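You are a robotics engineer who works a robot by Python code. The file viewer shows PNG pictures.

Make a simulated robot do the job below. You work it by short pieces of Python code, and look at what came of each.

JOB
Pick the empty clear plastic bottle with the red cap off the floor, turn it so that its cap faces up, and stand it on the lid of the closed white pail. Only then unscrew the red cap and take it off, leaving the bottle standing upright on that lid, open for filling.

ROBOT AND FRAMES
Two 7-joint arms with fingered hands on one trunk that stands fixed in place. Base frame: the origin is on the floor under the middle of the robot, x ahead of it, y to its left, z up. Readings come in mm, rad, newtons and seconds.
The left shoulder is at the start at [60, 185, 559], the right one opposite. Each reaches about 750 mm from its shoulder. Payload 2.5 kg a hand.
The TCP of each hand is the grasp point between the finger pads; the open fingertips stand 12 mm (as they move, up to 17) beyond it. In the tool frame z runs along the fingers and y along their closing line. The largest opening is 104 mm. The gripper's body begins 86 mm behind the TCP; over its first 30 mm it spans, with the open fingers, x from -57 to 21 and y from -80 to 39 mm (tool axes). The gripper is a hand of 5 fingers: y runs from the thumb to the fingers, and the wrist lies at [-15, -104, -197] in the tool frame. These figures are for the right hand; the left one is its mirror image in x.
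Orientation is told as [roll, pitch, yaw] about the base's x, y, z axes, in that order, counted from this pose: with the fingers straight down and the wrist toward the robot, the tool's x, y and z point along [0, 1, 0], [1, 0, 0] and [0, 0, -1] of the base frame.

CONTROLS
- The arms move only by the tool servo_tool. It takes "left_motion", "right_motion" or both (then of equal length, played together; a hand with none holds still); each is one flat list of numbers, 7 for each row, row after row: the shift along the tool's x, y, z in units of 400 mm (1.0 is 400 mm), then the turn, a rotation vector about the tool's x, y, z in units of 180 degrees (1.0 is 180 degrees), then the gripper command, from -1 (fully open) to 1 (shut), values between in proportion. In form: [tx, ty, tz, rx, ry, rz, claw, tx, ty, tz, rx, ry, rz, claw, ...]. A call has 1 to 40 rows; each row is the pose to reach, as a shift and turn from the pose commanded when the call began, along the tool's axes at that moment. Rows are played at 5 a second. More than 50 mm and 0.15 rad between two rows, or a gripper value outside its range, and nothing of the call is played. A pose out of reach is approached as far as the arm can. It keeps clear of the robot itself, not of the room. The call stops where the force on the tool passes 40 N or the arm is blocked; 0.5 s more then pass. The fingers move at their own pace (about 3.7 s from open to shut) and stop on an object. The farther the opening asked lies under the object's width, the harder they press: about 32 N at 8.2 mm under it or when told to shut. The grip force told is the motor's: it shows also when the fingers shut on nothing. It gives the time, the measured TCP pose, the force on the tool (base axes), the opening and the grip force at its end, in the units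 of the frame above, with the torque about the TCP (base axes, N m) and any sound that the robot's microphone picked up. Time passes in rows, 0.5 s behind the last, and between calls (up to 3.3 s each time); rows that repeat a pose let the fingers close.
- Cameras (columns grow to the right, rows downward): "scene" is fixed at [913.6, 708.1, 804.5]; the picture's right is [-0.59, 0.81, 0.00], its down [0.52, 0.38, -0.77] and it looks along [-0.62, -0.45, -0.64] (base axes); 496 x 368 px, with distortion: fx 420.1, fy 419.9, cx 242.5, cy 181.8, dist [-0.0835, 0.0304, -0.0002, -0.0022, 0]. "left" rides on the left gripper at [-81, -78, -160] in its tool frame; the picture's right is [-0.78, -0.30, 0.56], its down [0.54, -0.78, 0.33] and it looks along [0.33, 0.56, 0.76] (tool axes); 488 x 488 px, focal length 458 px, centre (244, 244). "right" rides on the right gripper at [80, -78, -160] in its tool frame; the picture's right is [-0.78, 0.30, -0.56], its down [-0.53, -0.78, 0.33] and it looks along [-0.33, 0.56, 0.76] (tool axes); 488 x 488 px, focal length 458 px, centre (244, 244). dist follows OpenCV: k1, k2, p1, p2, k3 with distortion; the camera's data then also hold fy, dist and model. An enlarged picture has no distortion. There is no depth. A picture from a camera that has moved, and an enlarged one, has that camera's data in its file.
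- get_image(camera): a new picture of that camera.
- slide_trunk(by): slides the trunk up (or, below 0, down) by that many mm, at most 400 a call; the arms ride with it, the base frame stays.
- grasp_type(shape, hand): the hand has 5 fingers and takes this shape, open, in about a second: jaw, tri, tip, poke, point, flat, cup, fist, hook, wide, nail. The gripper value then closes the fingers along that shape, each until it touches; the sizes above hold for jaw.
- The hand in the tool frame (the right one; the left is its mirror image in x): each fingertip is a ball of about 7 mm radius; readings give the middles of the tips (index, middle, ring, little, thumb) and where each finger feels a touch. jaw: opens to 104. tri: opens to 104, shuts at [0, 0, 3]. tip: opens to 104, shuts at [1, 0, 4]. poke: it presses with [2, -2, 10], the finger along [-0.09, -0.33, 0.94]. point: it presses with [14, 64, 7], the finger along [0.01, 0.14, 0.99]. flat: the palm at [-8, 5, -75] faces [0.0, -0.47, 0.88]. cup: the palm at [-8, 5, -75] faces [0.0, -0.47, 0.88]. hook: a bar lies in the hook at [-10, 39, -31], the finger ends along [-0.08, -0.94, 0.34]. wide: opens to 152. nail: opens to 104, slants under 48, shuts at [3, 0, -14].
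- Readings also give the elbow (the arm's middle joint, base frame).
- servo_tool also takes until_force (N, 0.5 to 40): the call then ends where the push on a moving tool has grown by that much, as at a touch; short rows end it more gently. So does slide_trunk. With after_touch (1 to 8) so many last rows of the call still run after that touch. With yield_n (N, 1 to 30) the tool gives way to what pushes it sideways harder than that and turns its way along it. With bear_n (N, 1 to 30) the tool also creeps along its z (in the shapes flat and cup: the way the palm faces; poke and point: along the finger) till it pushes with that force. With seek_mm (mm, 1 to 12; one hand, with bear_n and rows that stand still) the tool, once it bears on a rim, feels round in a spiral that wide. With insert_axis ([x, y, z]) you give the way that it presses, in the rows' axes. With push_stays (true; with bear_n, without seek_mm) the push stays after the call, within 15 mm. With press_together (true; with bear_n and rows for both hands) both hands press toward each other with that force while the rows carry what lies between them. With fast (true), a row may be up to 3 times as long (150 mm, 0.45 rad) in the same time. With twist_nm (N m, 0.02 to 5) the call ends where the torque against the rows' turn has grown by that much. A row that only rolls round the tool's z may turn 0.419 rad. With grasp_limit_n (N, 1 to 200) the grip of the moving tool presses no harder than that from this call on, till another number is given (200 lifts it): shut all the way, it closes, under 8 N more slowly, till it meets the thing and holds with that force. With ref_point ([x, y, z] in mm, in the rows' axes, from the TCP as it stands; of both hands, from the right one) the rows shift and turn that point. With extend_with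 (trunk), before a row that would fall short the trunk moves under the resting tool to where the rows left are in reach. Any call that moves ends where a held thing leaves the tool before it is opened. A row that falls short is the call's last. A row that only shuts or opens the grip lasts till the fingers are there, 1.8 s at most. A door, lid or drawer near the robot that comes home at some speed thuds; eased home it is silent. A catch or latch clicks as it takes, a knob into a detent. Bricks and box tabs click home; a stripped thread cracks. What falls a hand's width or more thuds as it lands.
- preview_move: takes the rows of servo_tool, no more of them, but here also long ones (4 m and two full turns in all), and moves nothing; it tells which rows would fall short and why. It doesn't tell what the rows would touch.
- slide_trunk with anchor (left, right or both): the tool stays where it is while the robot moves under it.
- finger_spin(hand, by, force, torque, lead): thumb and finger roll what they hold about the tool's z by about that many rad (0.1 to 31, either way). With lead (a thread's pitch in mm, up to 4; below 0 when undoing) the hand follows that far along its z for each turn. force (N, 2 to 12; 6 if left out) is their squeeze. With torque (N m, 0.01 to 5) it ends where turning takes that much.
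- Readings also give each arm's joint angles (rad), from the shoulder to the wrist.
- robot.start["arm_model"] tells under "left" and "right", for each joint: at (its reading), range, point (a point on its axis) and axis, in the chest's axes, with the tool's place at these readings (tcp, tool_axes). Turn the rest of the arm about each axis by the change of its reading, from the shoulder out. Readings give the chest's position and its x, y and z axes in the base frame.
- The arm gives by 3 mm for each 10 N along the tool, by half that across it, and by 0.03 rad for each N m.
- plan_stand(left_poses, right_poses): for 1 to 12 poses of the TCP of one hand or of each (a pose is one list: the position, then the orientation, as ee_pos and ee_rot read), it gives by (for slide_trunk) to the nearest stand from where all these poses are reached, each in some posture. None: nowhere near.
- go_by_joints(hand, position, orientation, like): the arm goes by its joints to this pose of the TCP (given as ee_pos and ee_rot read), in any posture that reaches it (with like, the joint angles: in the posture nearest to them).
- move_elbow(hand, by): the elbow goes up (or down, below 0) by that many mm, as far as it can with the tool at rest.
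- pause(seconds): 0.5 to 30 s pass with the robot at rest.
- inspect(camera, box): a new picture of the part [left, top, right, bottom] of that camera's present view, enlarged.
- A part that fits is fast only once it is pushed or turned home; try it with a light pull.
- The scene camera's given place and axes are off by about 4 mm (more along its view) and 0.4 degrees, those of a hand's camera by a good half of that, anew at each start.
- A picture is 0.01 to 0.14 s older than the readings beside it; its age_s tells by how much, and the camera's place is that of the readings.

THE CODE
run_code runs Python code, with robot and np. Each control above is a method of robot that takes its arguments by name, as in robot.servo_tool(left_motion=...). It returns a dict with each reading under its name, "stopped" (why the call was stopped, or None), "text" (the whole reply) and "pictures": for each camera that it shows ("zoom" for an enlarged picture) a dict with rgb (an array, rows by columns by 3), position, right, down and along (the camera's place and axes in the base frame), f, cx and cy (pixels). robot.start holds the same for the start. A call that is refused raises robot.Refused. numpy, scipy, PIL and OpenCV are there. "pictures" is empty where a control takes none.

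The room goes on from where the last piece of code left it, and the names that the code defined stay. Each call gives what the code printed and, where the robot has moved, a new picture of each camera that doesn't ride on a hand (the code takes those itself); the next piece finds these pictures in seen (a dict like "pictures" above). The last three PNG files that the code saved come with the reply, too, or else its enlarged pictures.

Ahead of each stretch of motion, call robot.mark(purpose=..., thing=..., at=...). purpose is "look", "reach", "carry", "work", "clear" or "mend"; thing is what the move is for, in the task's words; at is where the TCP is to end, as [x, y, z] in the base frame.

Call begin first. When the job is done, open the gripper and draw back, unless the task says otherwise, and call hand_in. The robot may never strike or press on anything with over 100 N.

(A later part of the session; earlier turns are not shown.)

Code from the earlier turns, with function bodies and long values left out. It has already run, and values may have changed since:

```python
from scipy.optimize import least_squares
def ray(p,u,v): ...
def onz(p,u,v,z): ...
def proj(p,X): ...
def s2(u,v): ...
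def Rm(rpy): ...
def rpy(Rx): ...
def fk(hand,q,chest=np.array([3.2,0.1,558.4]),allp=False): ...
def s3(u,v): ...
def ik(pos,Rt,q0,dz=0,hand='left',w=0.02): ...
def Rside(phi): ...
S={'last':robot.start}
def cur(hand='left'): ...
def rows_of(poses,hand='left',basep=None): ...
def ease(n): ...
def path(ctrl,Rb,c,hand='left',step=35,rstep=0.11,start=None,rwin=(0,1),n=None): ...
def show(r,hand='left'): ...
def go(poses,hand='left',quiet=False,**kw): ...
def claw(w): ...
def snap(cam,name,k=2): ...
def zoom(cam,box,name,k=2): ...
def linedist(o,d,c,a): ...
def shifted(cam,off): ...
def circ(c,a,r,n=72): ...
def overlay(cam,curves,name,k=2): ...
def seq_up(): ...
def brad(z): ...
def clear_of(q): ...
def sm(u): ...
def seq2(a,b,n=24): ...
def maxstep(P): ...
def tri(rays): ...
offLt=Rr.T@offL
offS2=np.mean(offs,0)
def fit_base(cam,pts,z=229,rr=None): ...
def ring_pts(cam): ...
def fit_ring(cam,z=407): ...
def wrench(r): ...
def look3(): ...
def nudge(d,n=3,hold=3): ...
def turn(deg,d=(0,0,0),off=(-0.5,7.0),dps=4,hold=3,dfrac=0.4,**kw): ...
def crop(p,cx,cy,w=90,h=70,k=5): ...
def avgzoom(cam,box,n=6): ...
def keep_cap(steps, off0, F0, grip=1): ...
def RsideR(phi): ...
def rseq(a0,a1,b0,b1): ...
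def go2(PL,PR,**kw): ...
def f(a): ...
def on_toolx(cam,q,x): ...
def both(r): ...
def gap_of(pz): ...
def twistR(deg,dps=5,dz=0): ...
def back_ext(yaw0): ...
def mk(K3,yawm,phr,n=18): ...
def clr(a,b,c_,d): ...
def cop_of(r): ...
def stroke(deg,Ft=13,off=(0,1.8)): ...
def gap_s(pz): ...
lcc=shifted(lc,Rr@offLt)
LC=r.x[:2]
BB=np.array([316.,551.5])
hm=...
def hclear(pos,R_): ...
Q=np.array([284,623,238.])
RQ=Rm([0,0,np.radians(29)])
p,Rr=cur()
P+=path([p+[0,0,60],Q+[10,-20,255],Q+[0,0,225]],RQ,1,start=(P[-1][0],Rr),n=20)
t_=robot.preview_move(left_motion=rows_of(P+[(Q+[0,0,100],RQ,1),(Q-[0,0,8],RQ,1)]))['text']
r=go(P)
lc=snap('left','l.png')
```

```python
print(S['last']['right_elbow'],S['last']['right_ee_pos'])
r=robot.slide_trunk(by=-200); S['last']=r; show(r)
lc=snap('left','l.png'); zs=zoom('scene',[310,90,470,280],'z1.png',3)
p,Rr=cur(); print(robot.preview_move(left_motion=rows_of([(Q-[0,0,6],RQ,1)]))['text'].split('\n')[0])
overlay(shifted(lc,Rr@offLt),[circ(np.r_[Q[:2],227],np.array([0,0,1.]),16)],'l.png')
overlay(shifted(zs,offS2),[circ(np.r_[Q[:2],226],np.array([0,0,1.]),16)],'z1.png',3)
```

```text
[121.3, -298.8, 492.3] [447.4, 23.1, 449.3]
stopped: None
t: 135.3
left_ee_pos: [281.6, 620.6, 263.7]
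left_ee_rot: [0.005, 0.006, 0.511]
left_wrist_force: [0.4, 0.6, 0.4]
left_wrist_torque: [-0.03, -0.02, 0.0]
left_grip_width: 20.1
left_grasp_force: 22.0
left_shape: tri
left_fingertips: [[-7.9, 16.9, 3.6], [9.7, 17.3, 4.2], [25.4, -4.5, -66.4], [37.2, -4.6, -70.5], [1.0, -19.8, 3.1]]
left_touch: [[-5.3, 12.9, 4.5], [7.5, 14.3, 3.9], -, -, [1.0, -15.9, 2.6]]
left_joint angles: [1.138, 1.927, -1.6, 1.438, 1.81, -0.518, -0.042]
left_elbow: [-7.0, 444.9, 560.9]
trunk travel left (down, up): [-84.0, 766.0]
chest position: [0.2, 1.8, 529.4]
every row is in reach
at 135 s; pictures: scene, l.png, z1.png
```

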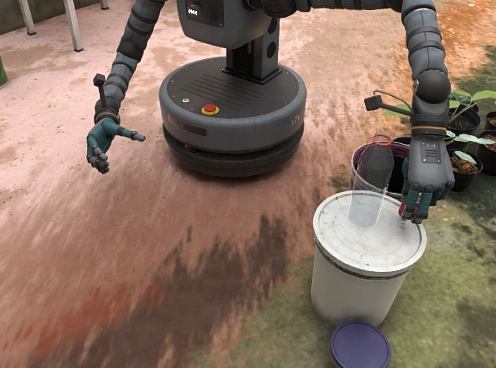

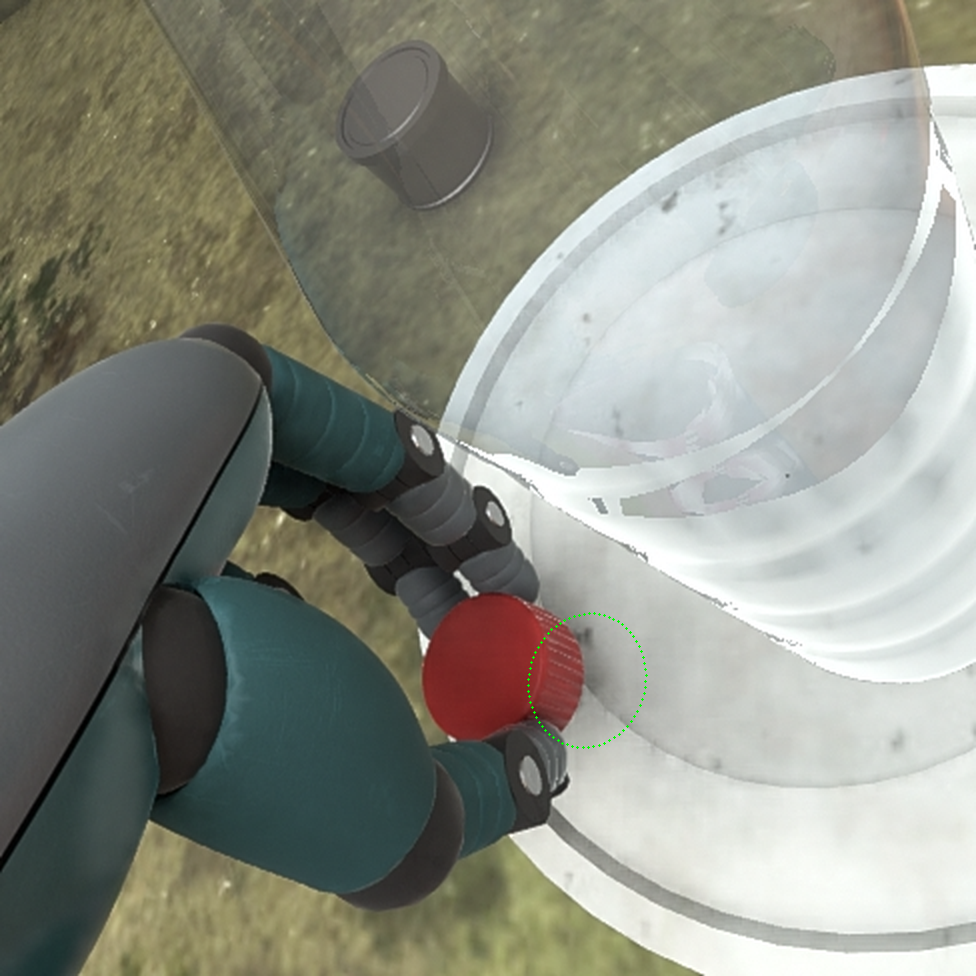

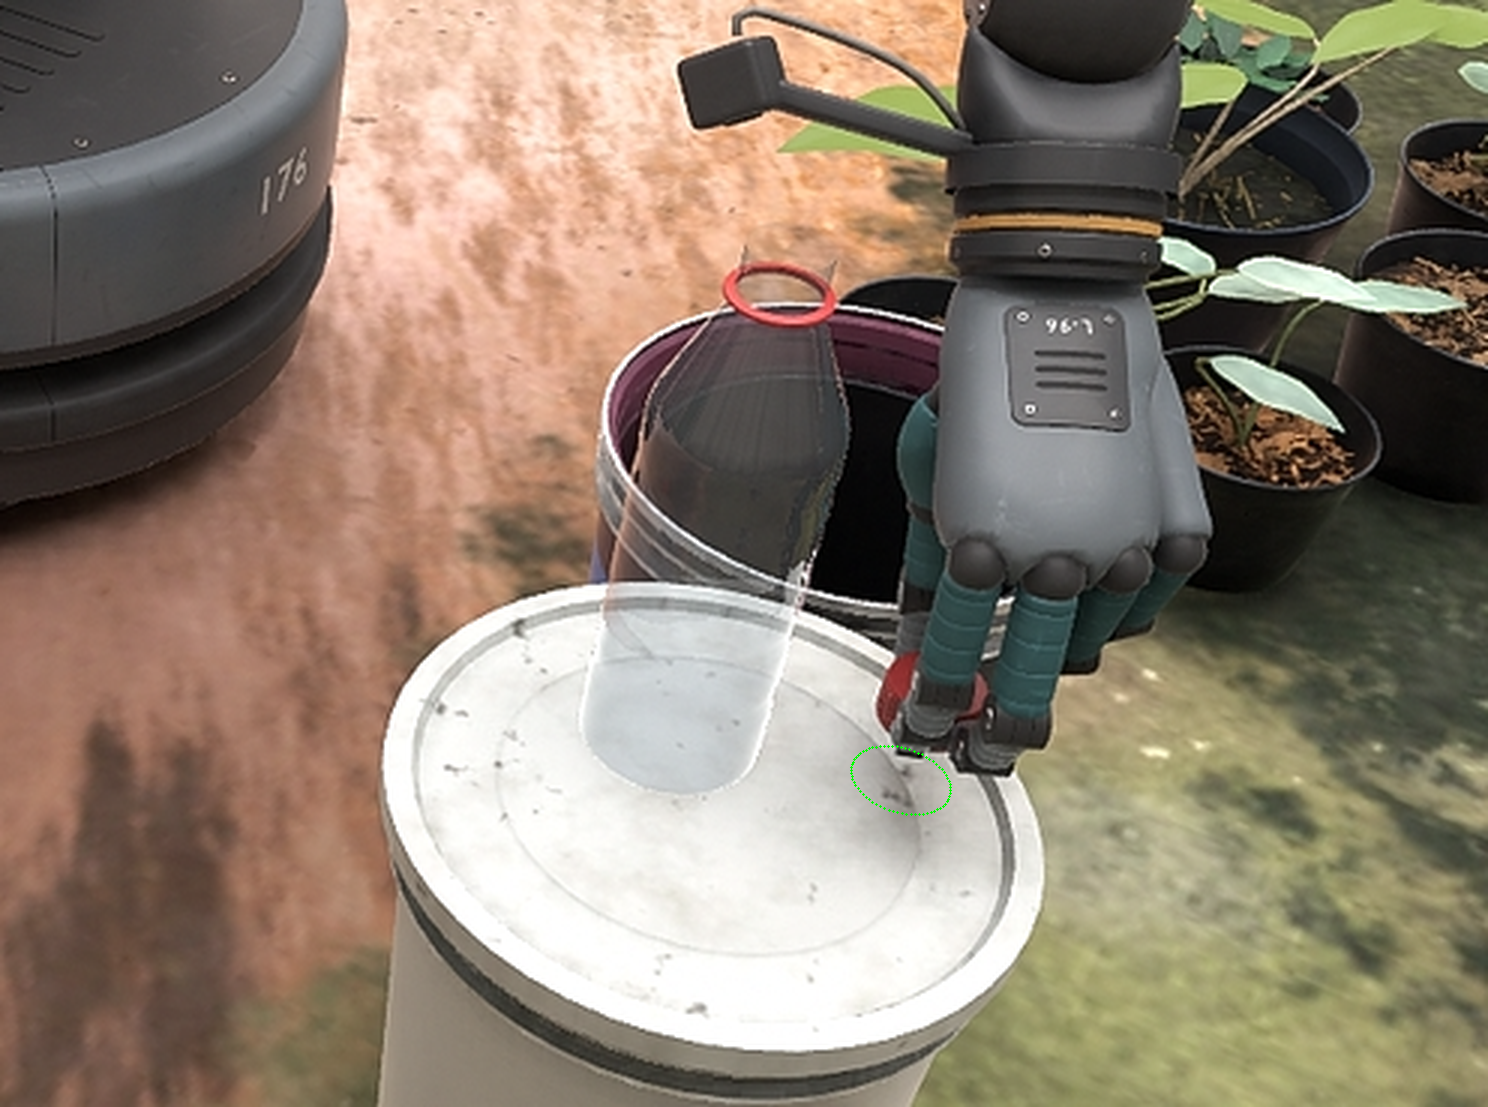

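```python
p,Rr=cur(); tg=np.array([283,622,247.])
P=path([tg],Rr,1,n=4)+[(tg-[0,0,1.5*i],Rr,1) for i in range(1,11)]
r=go(P,quiet=True,until_force=2.0); wrench(r)
if r['stopped'] and 234<r['left_ee_pos'][2]<245:
    robot.mark(purpose='clear',thing='the red cap on the pail lid',at=[283,622,470])
    rows=[]
    for w in (27,35,46): rows+=[0,0,0,0,0,0,claw(w)]
    r=robot.servo_tool(left_motion=rows); S['last']=r; wrench(r)
lc=snap('left','l.png'); zs=zoom('scene',[310,110,470,290],'z1.png',3)
```

```text
t 138.0 stop stopped in row 11 (left hand): the force on the tool changed by as much as was asked; the commanded pose now lies on the row's line, as far along as the tool got pos [282.9, 622.6, 240.8] rot [0.005, 0.006, 0.511] F [0.  0.5 1.1] T [ 0.   -0.01  0.01] cop None w 20.8 21.8
   tips [[-7.2, 15.0, 3.5], [9.6, 17.5, 3.0], [0.2, -20.2, 2.7]] touch [[-7.0, 11.3, 3.8], [6.4, 13.3, 3.5], None, None, [0.1, -16.5, 2.4]] []
t 139.7 stop None pos [283.4, 622.2, 240.8] rot [0.005, 0.006, 0.511] F [-0.08  0.11  0.37] T [ 0.01  0.01 -0.02] cop None w 46.0 0.1
   tips [[-9.2, 29.9, 4.0], [8.5, 29.5, 3.7], [-0.3, -30.9, 3.3]] touch None []
at 140 s; pictures: scene, l.png, z1.png
```

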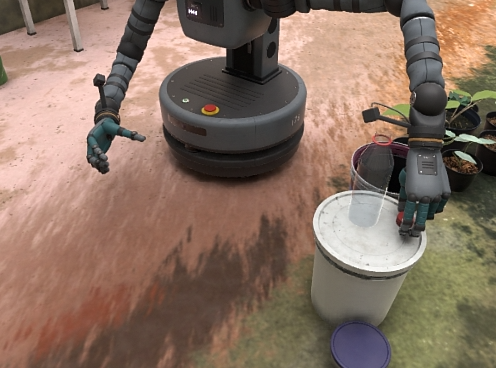

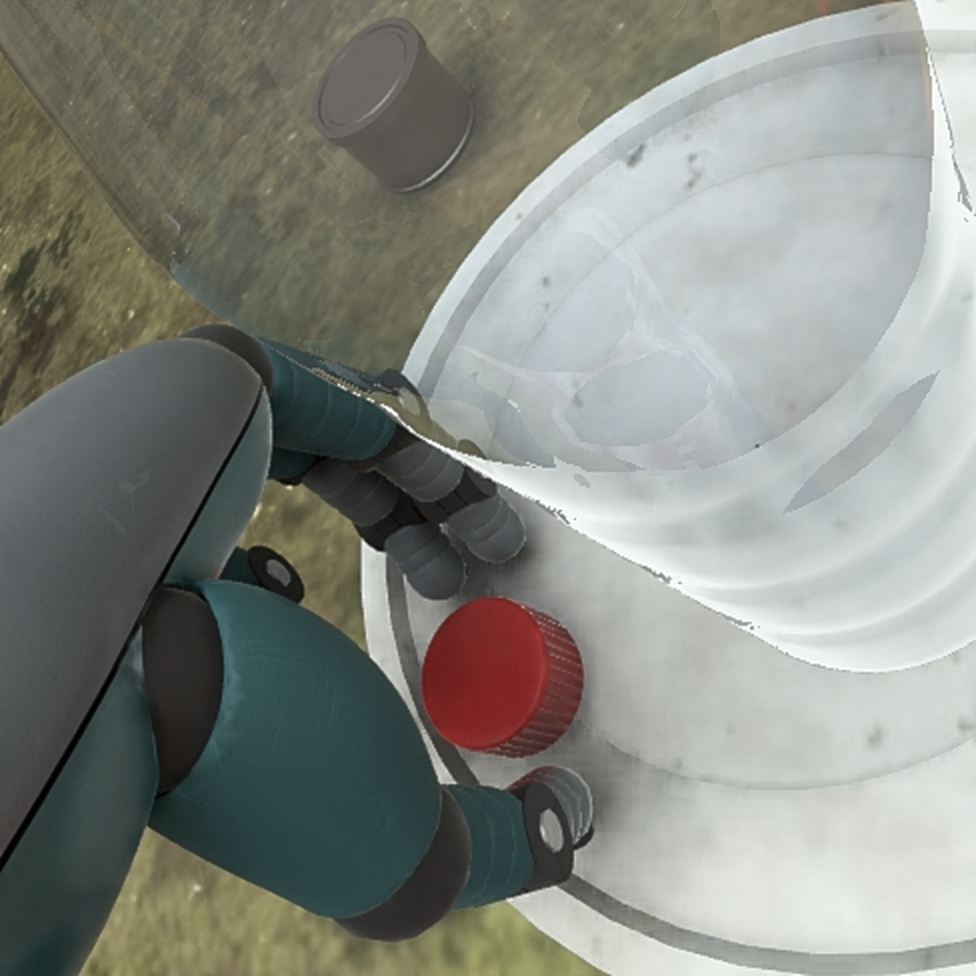

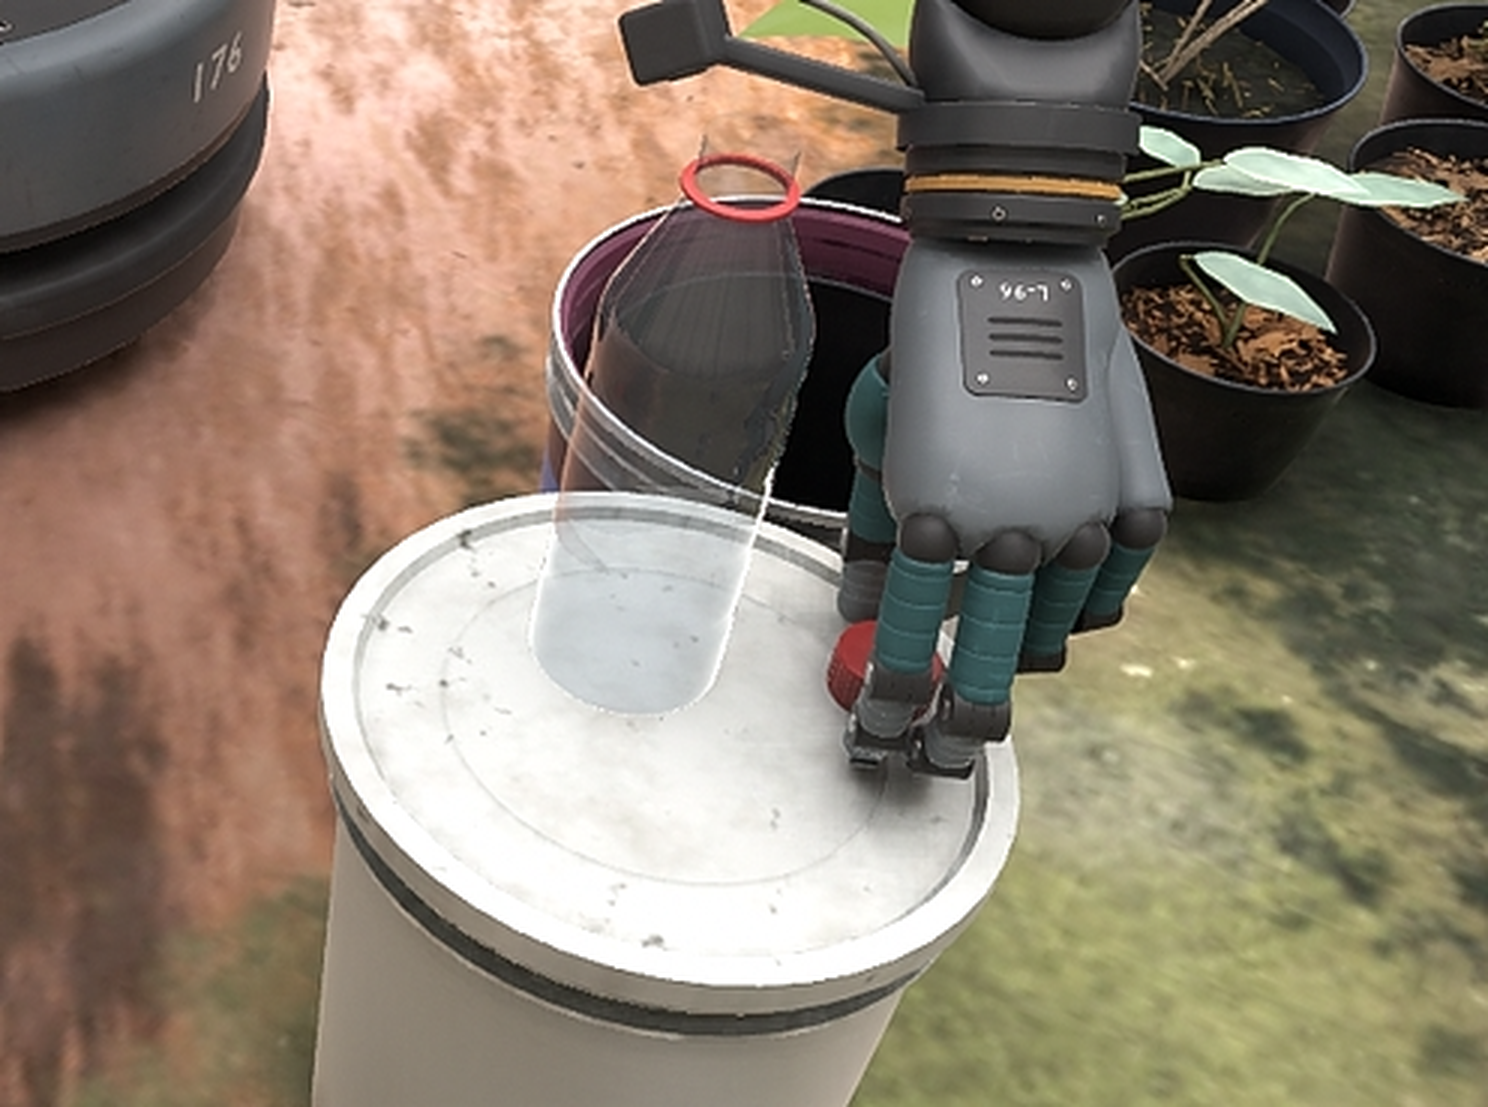

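```python
robot.mark(purpose='clear',thing='the open bottle and its cap on the pail lid',at=[262,590,560])
r=robot.slide_trunk(by=290); S['last']=r; print(r['stopped'],r['left_ee_pos'])
p,Rr=cur(); P=path([np.array([262,590,560.])],Rr,-1,n=6)
t_=robot.preview_move(left_motion=rows_of(P))['text']; print(t_.split('\n')[0])
if t_.startswith('every row') and p[2]>500:
    r=go(P,quiet=True); both(r)
zs=zoom('scene',[290,110,470,350],'z1.png',3)
Zf=zoom('scene',[290,175,450,345],'z2.png',2)
```

```text
None [283.6, 623.7, 529.7]
every row is in reach
t 145.5 stop None []
  left [261.7, 589.1, 561.3] [0.007, 0.003, 0.503] F [0.2, -0.5, 0.1] T [0.04, 0.05, 0.0] w 103.2 0.1 None
  right [448.3, 23.9, 540.2] [1.571, -0.004, -0.036] F [0.0, 0.5, -0.2] T [-0.03, 0.01, 0.02] w 93.0 0.2 None
at 145 s; pictures: scene, z1.png, z2.png
```

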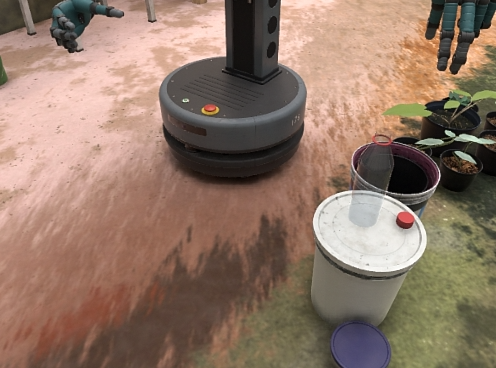

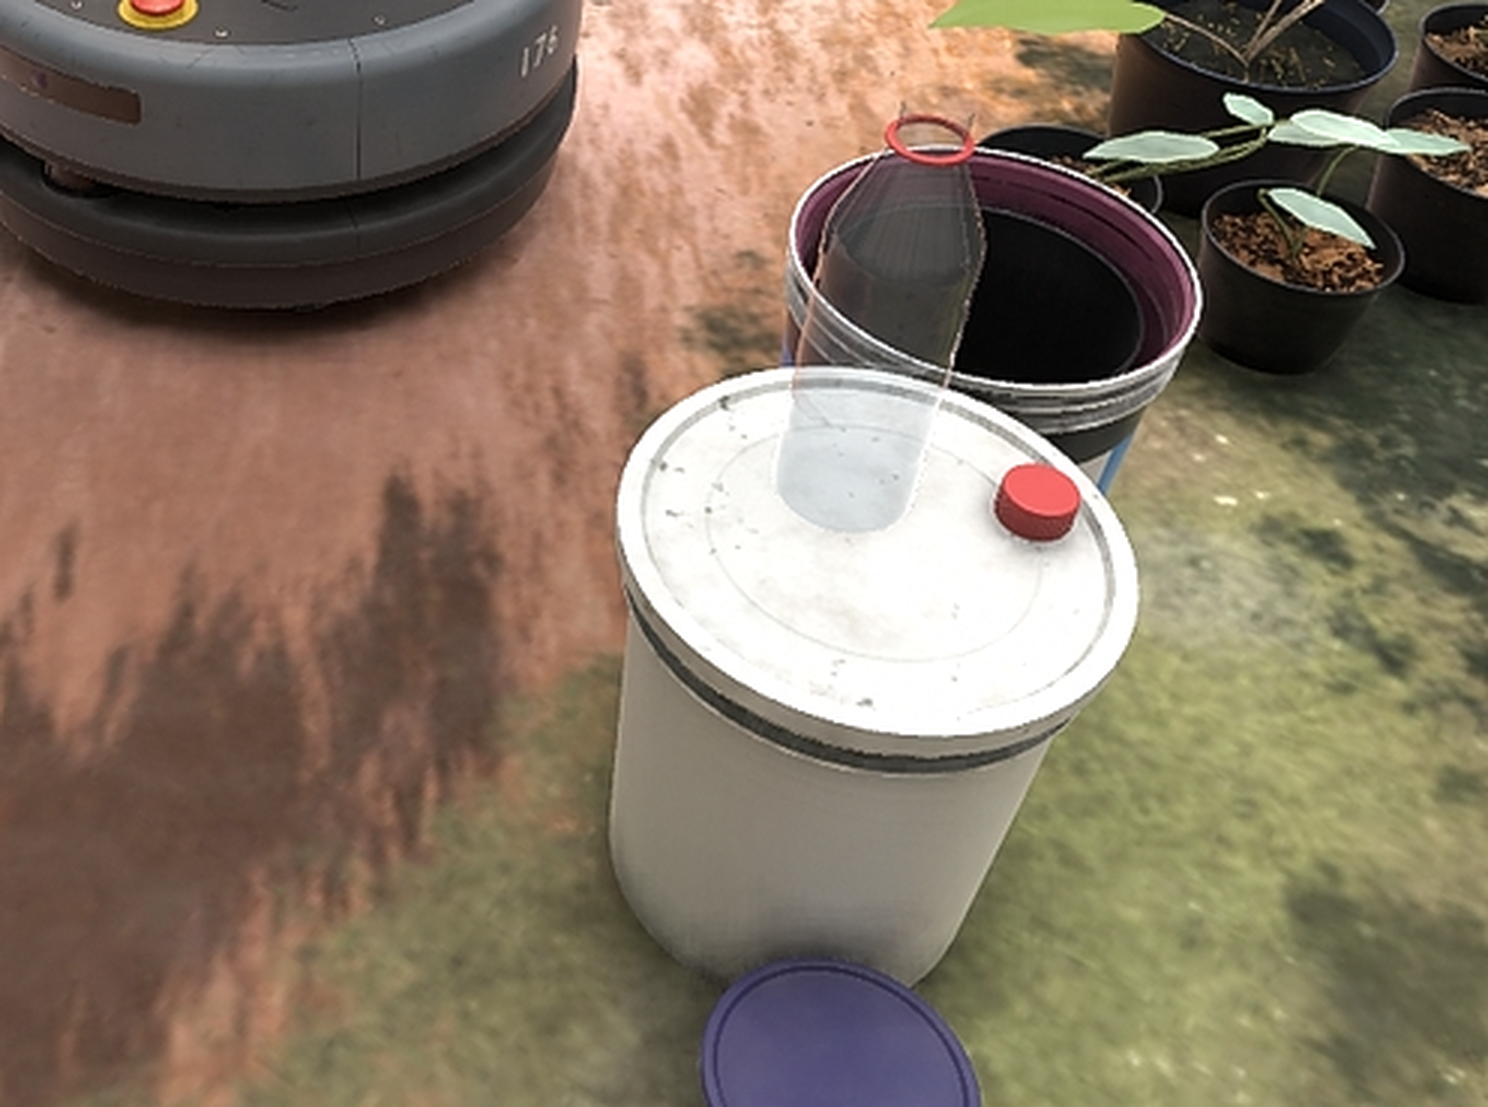

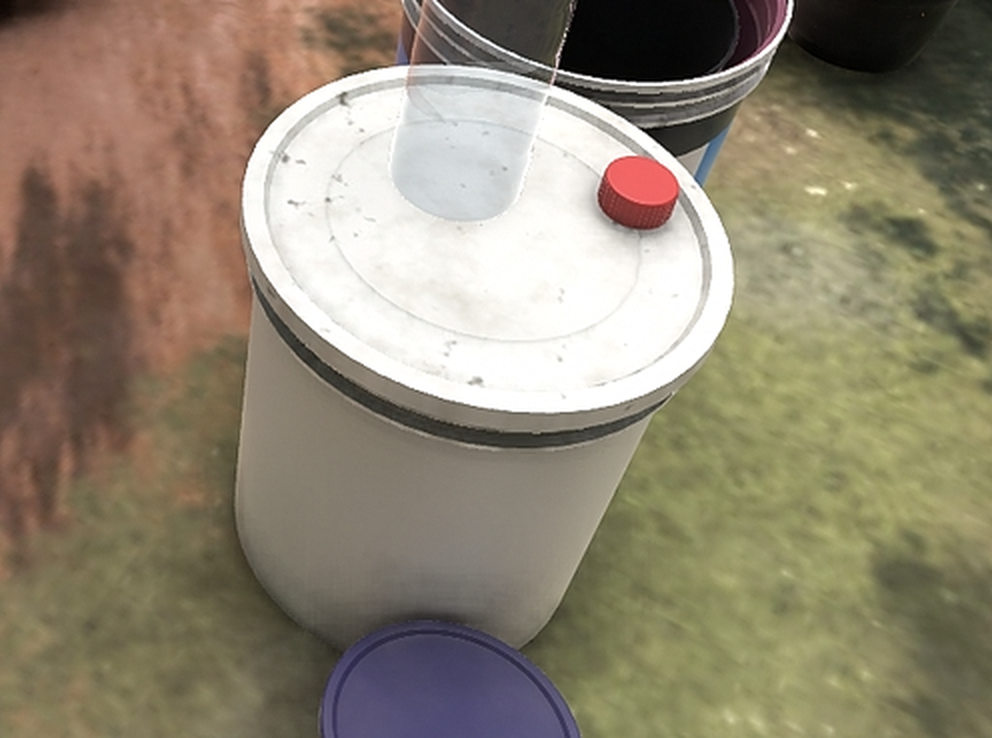

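Request:
hand_in()

```text
Handed in.
```

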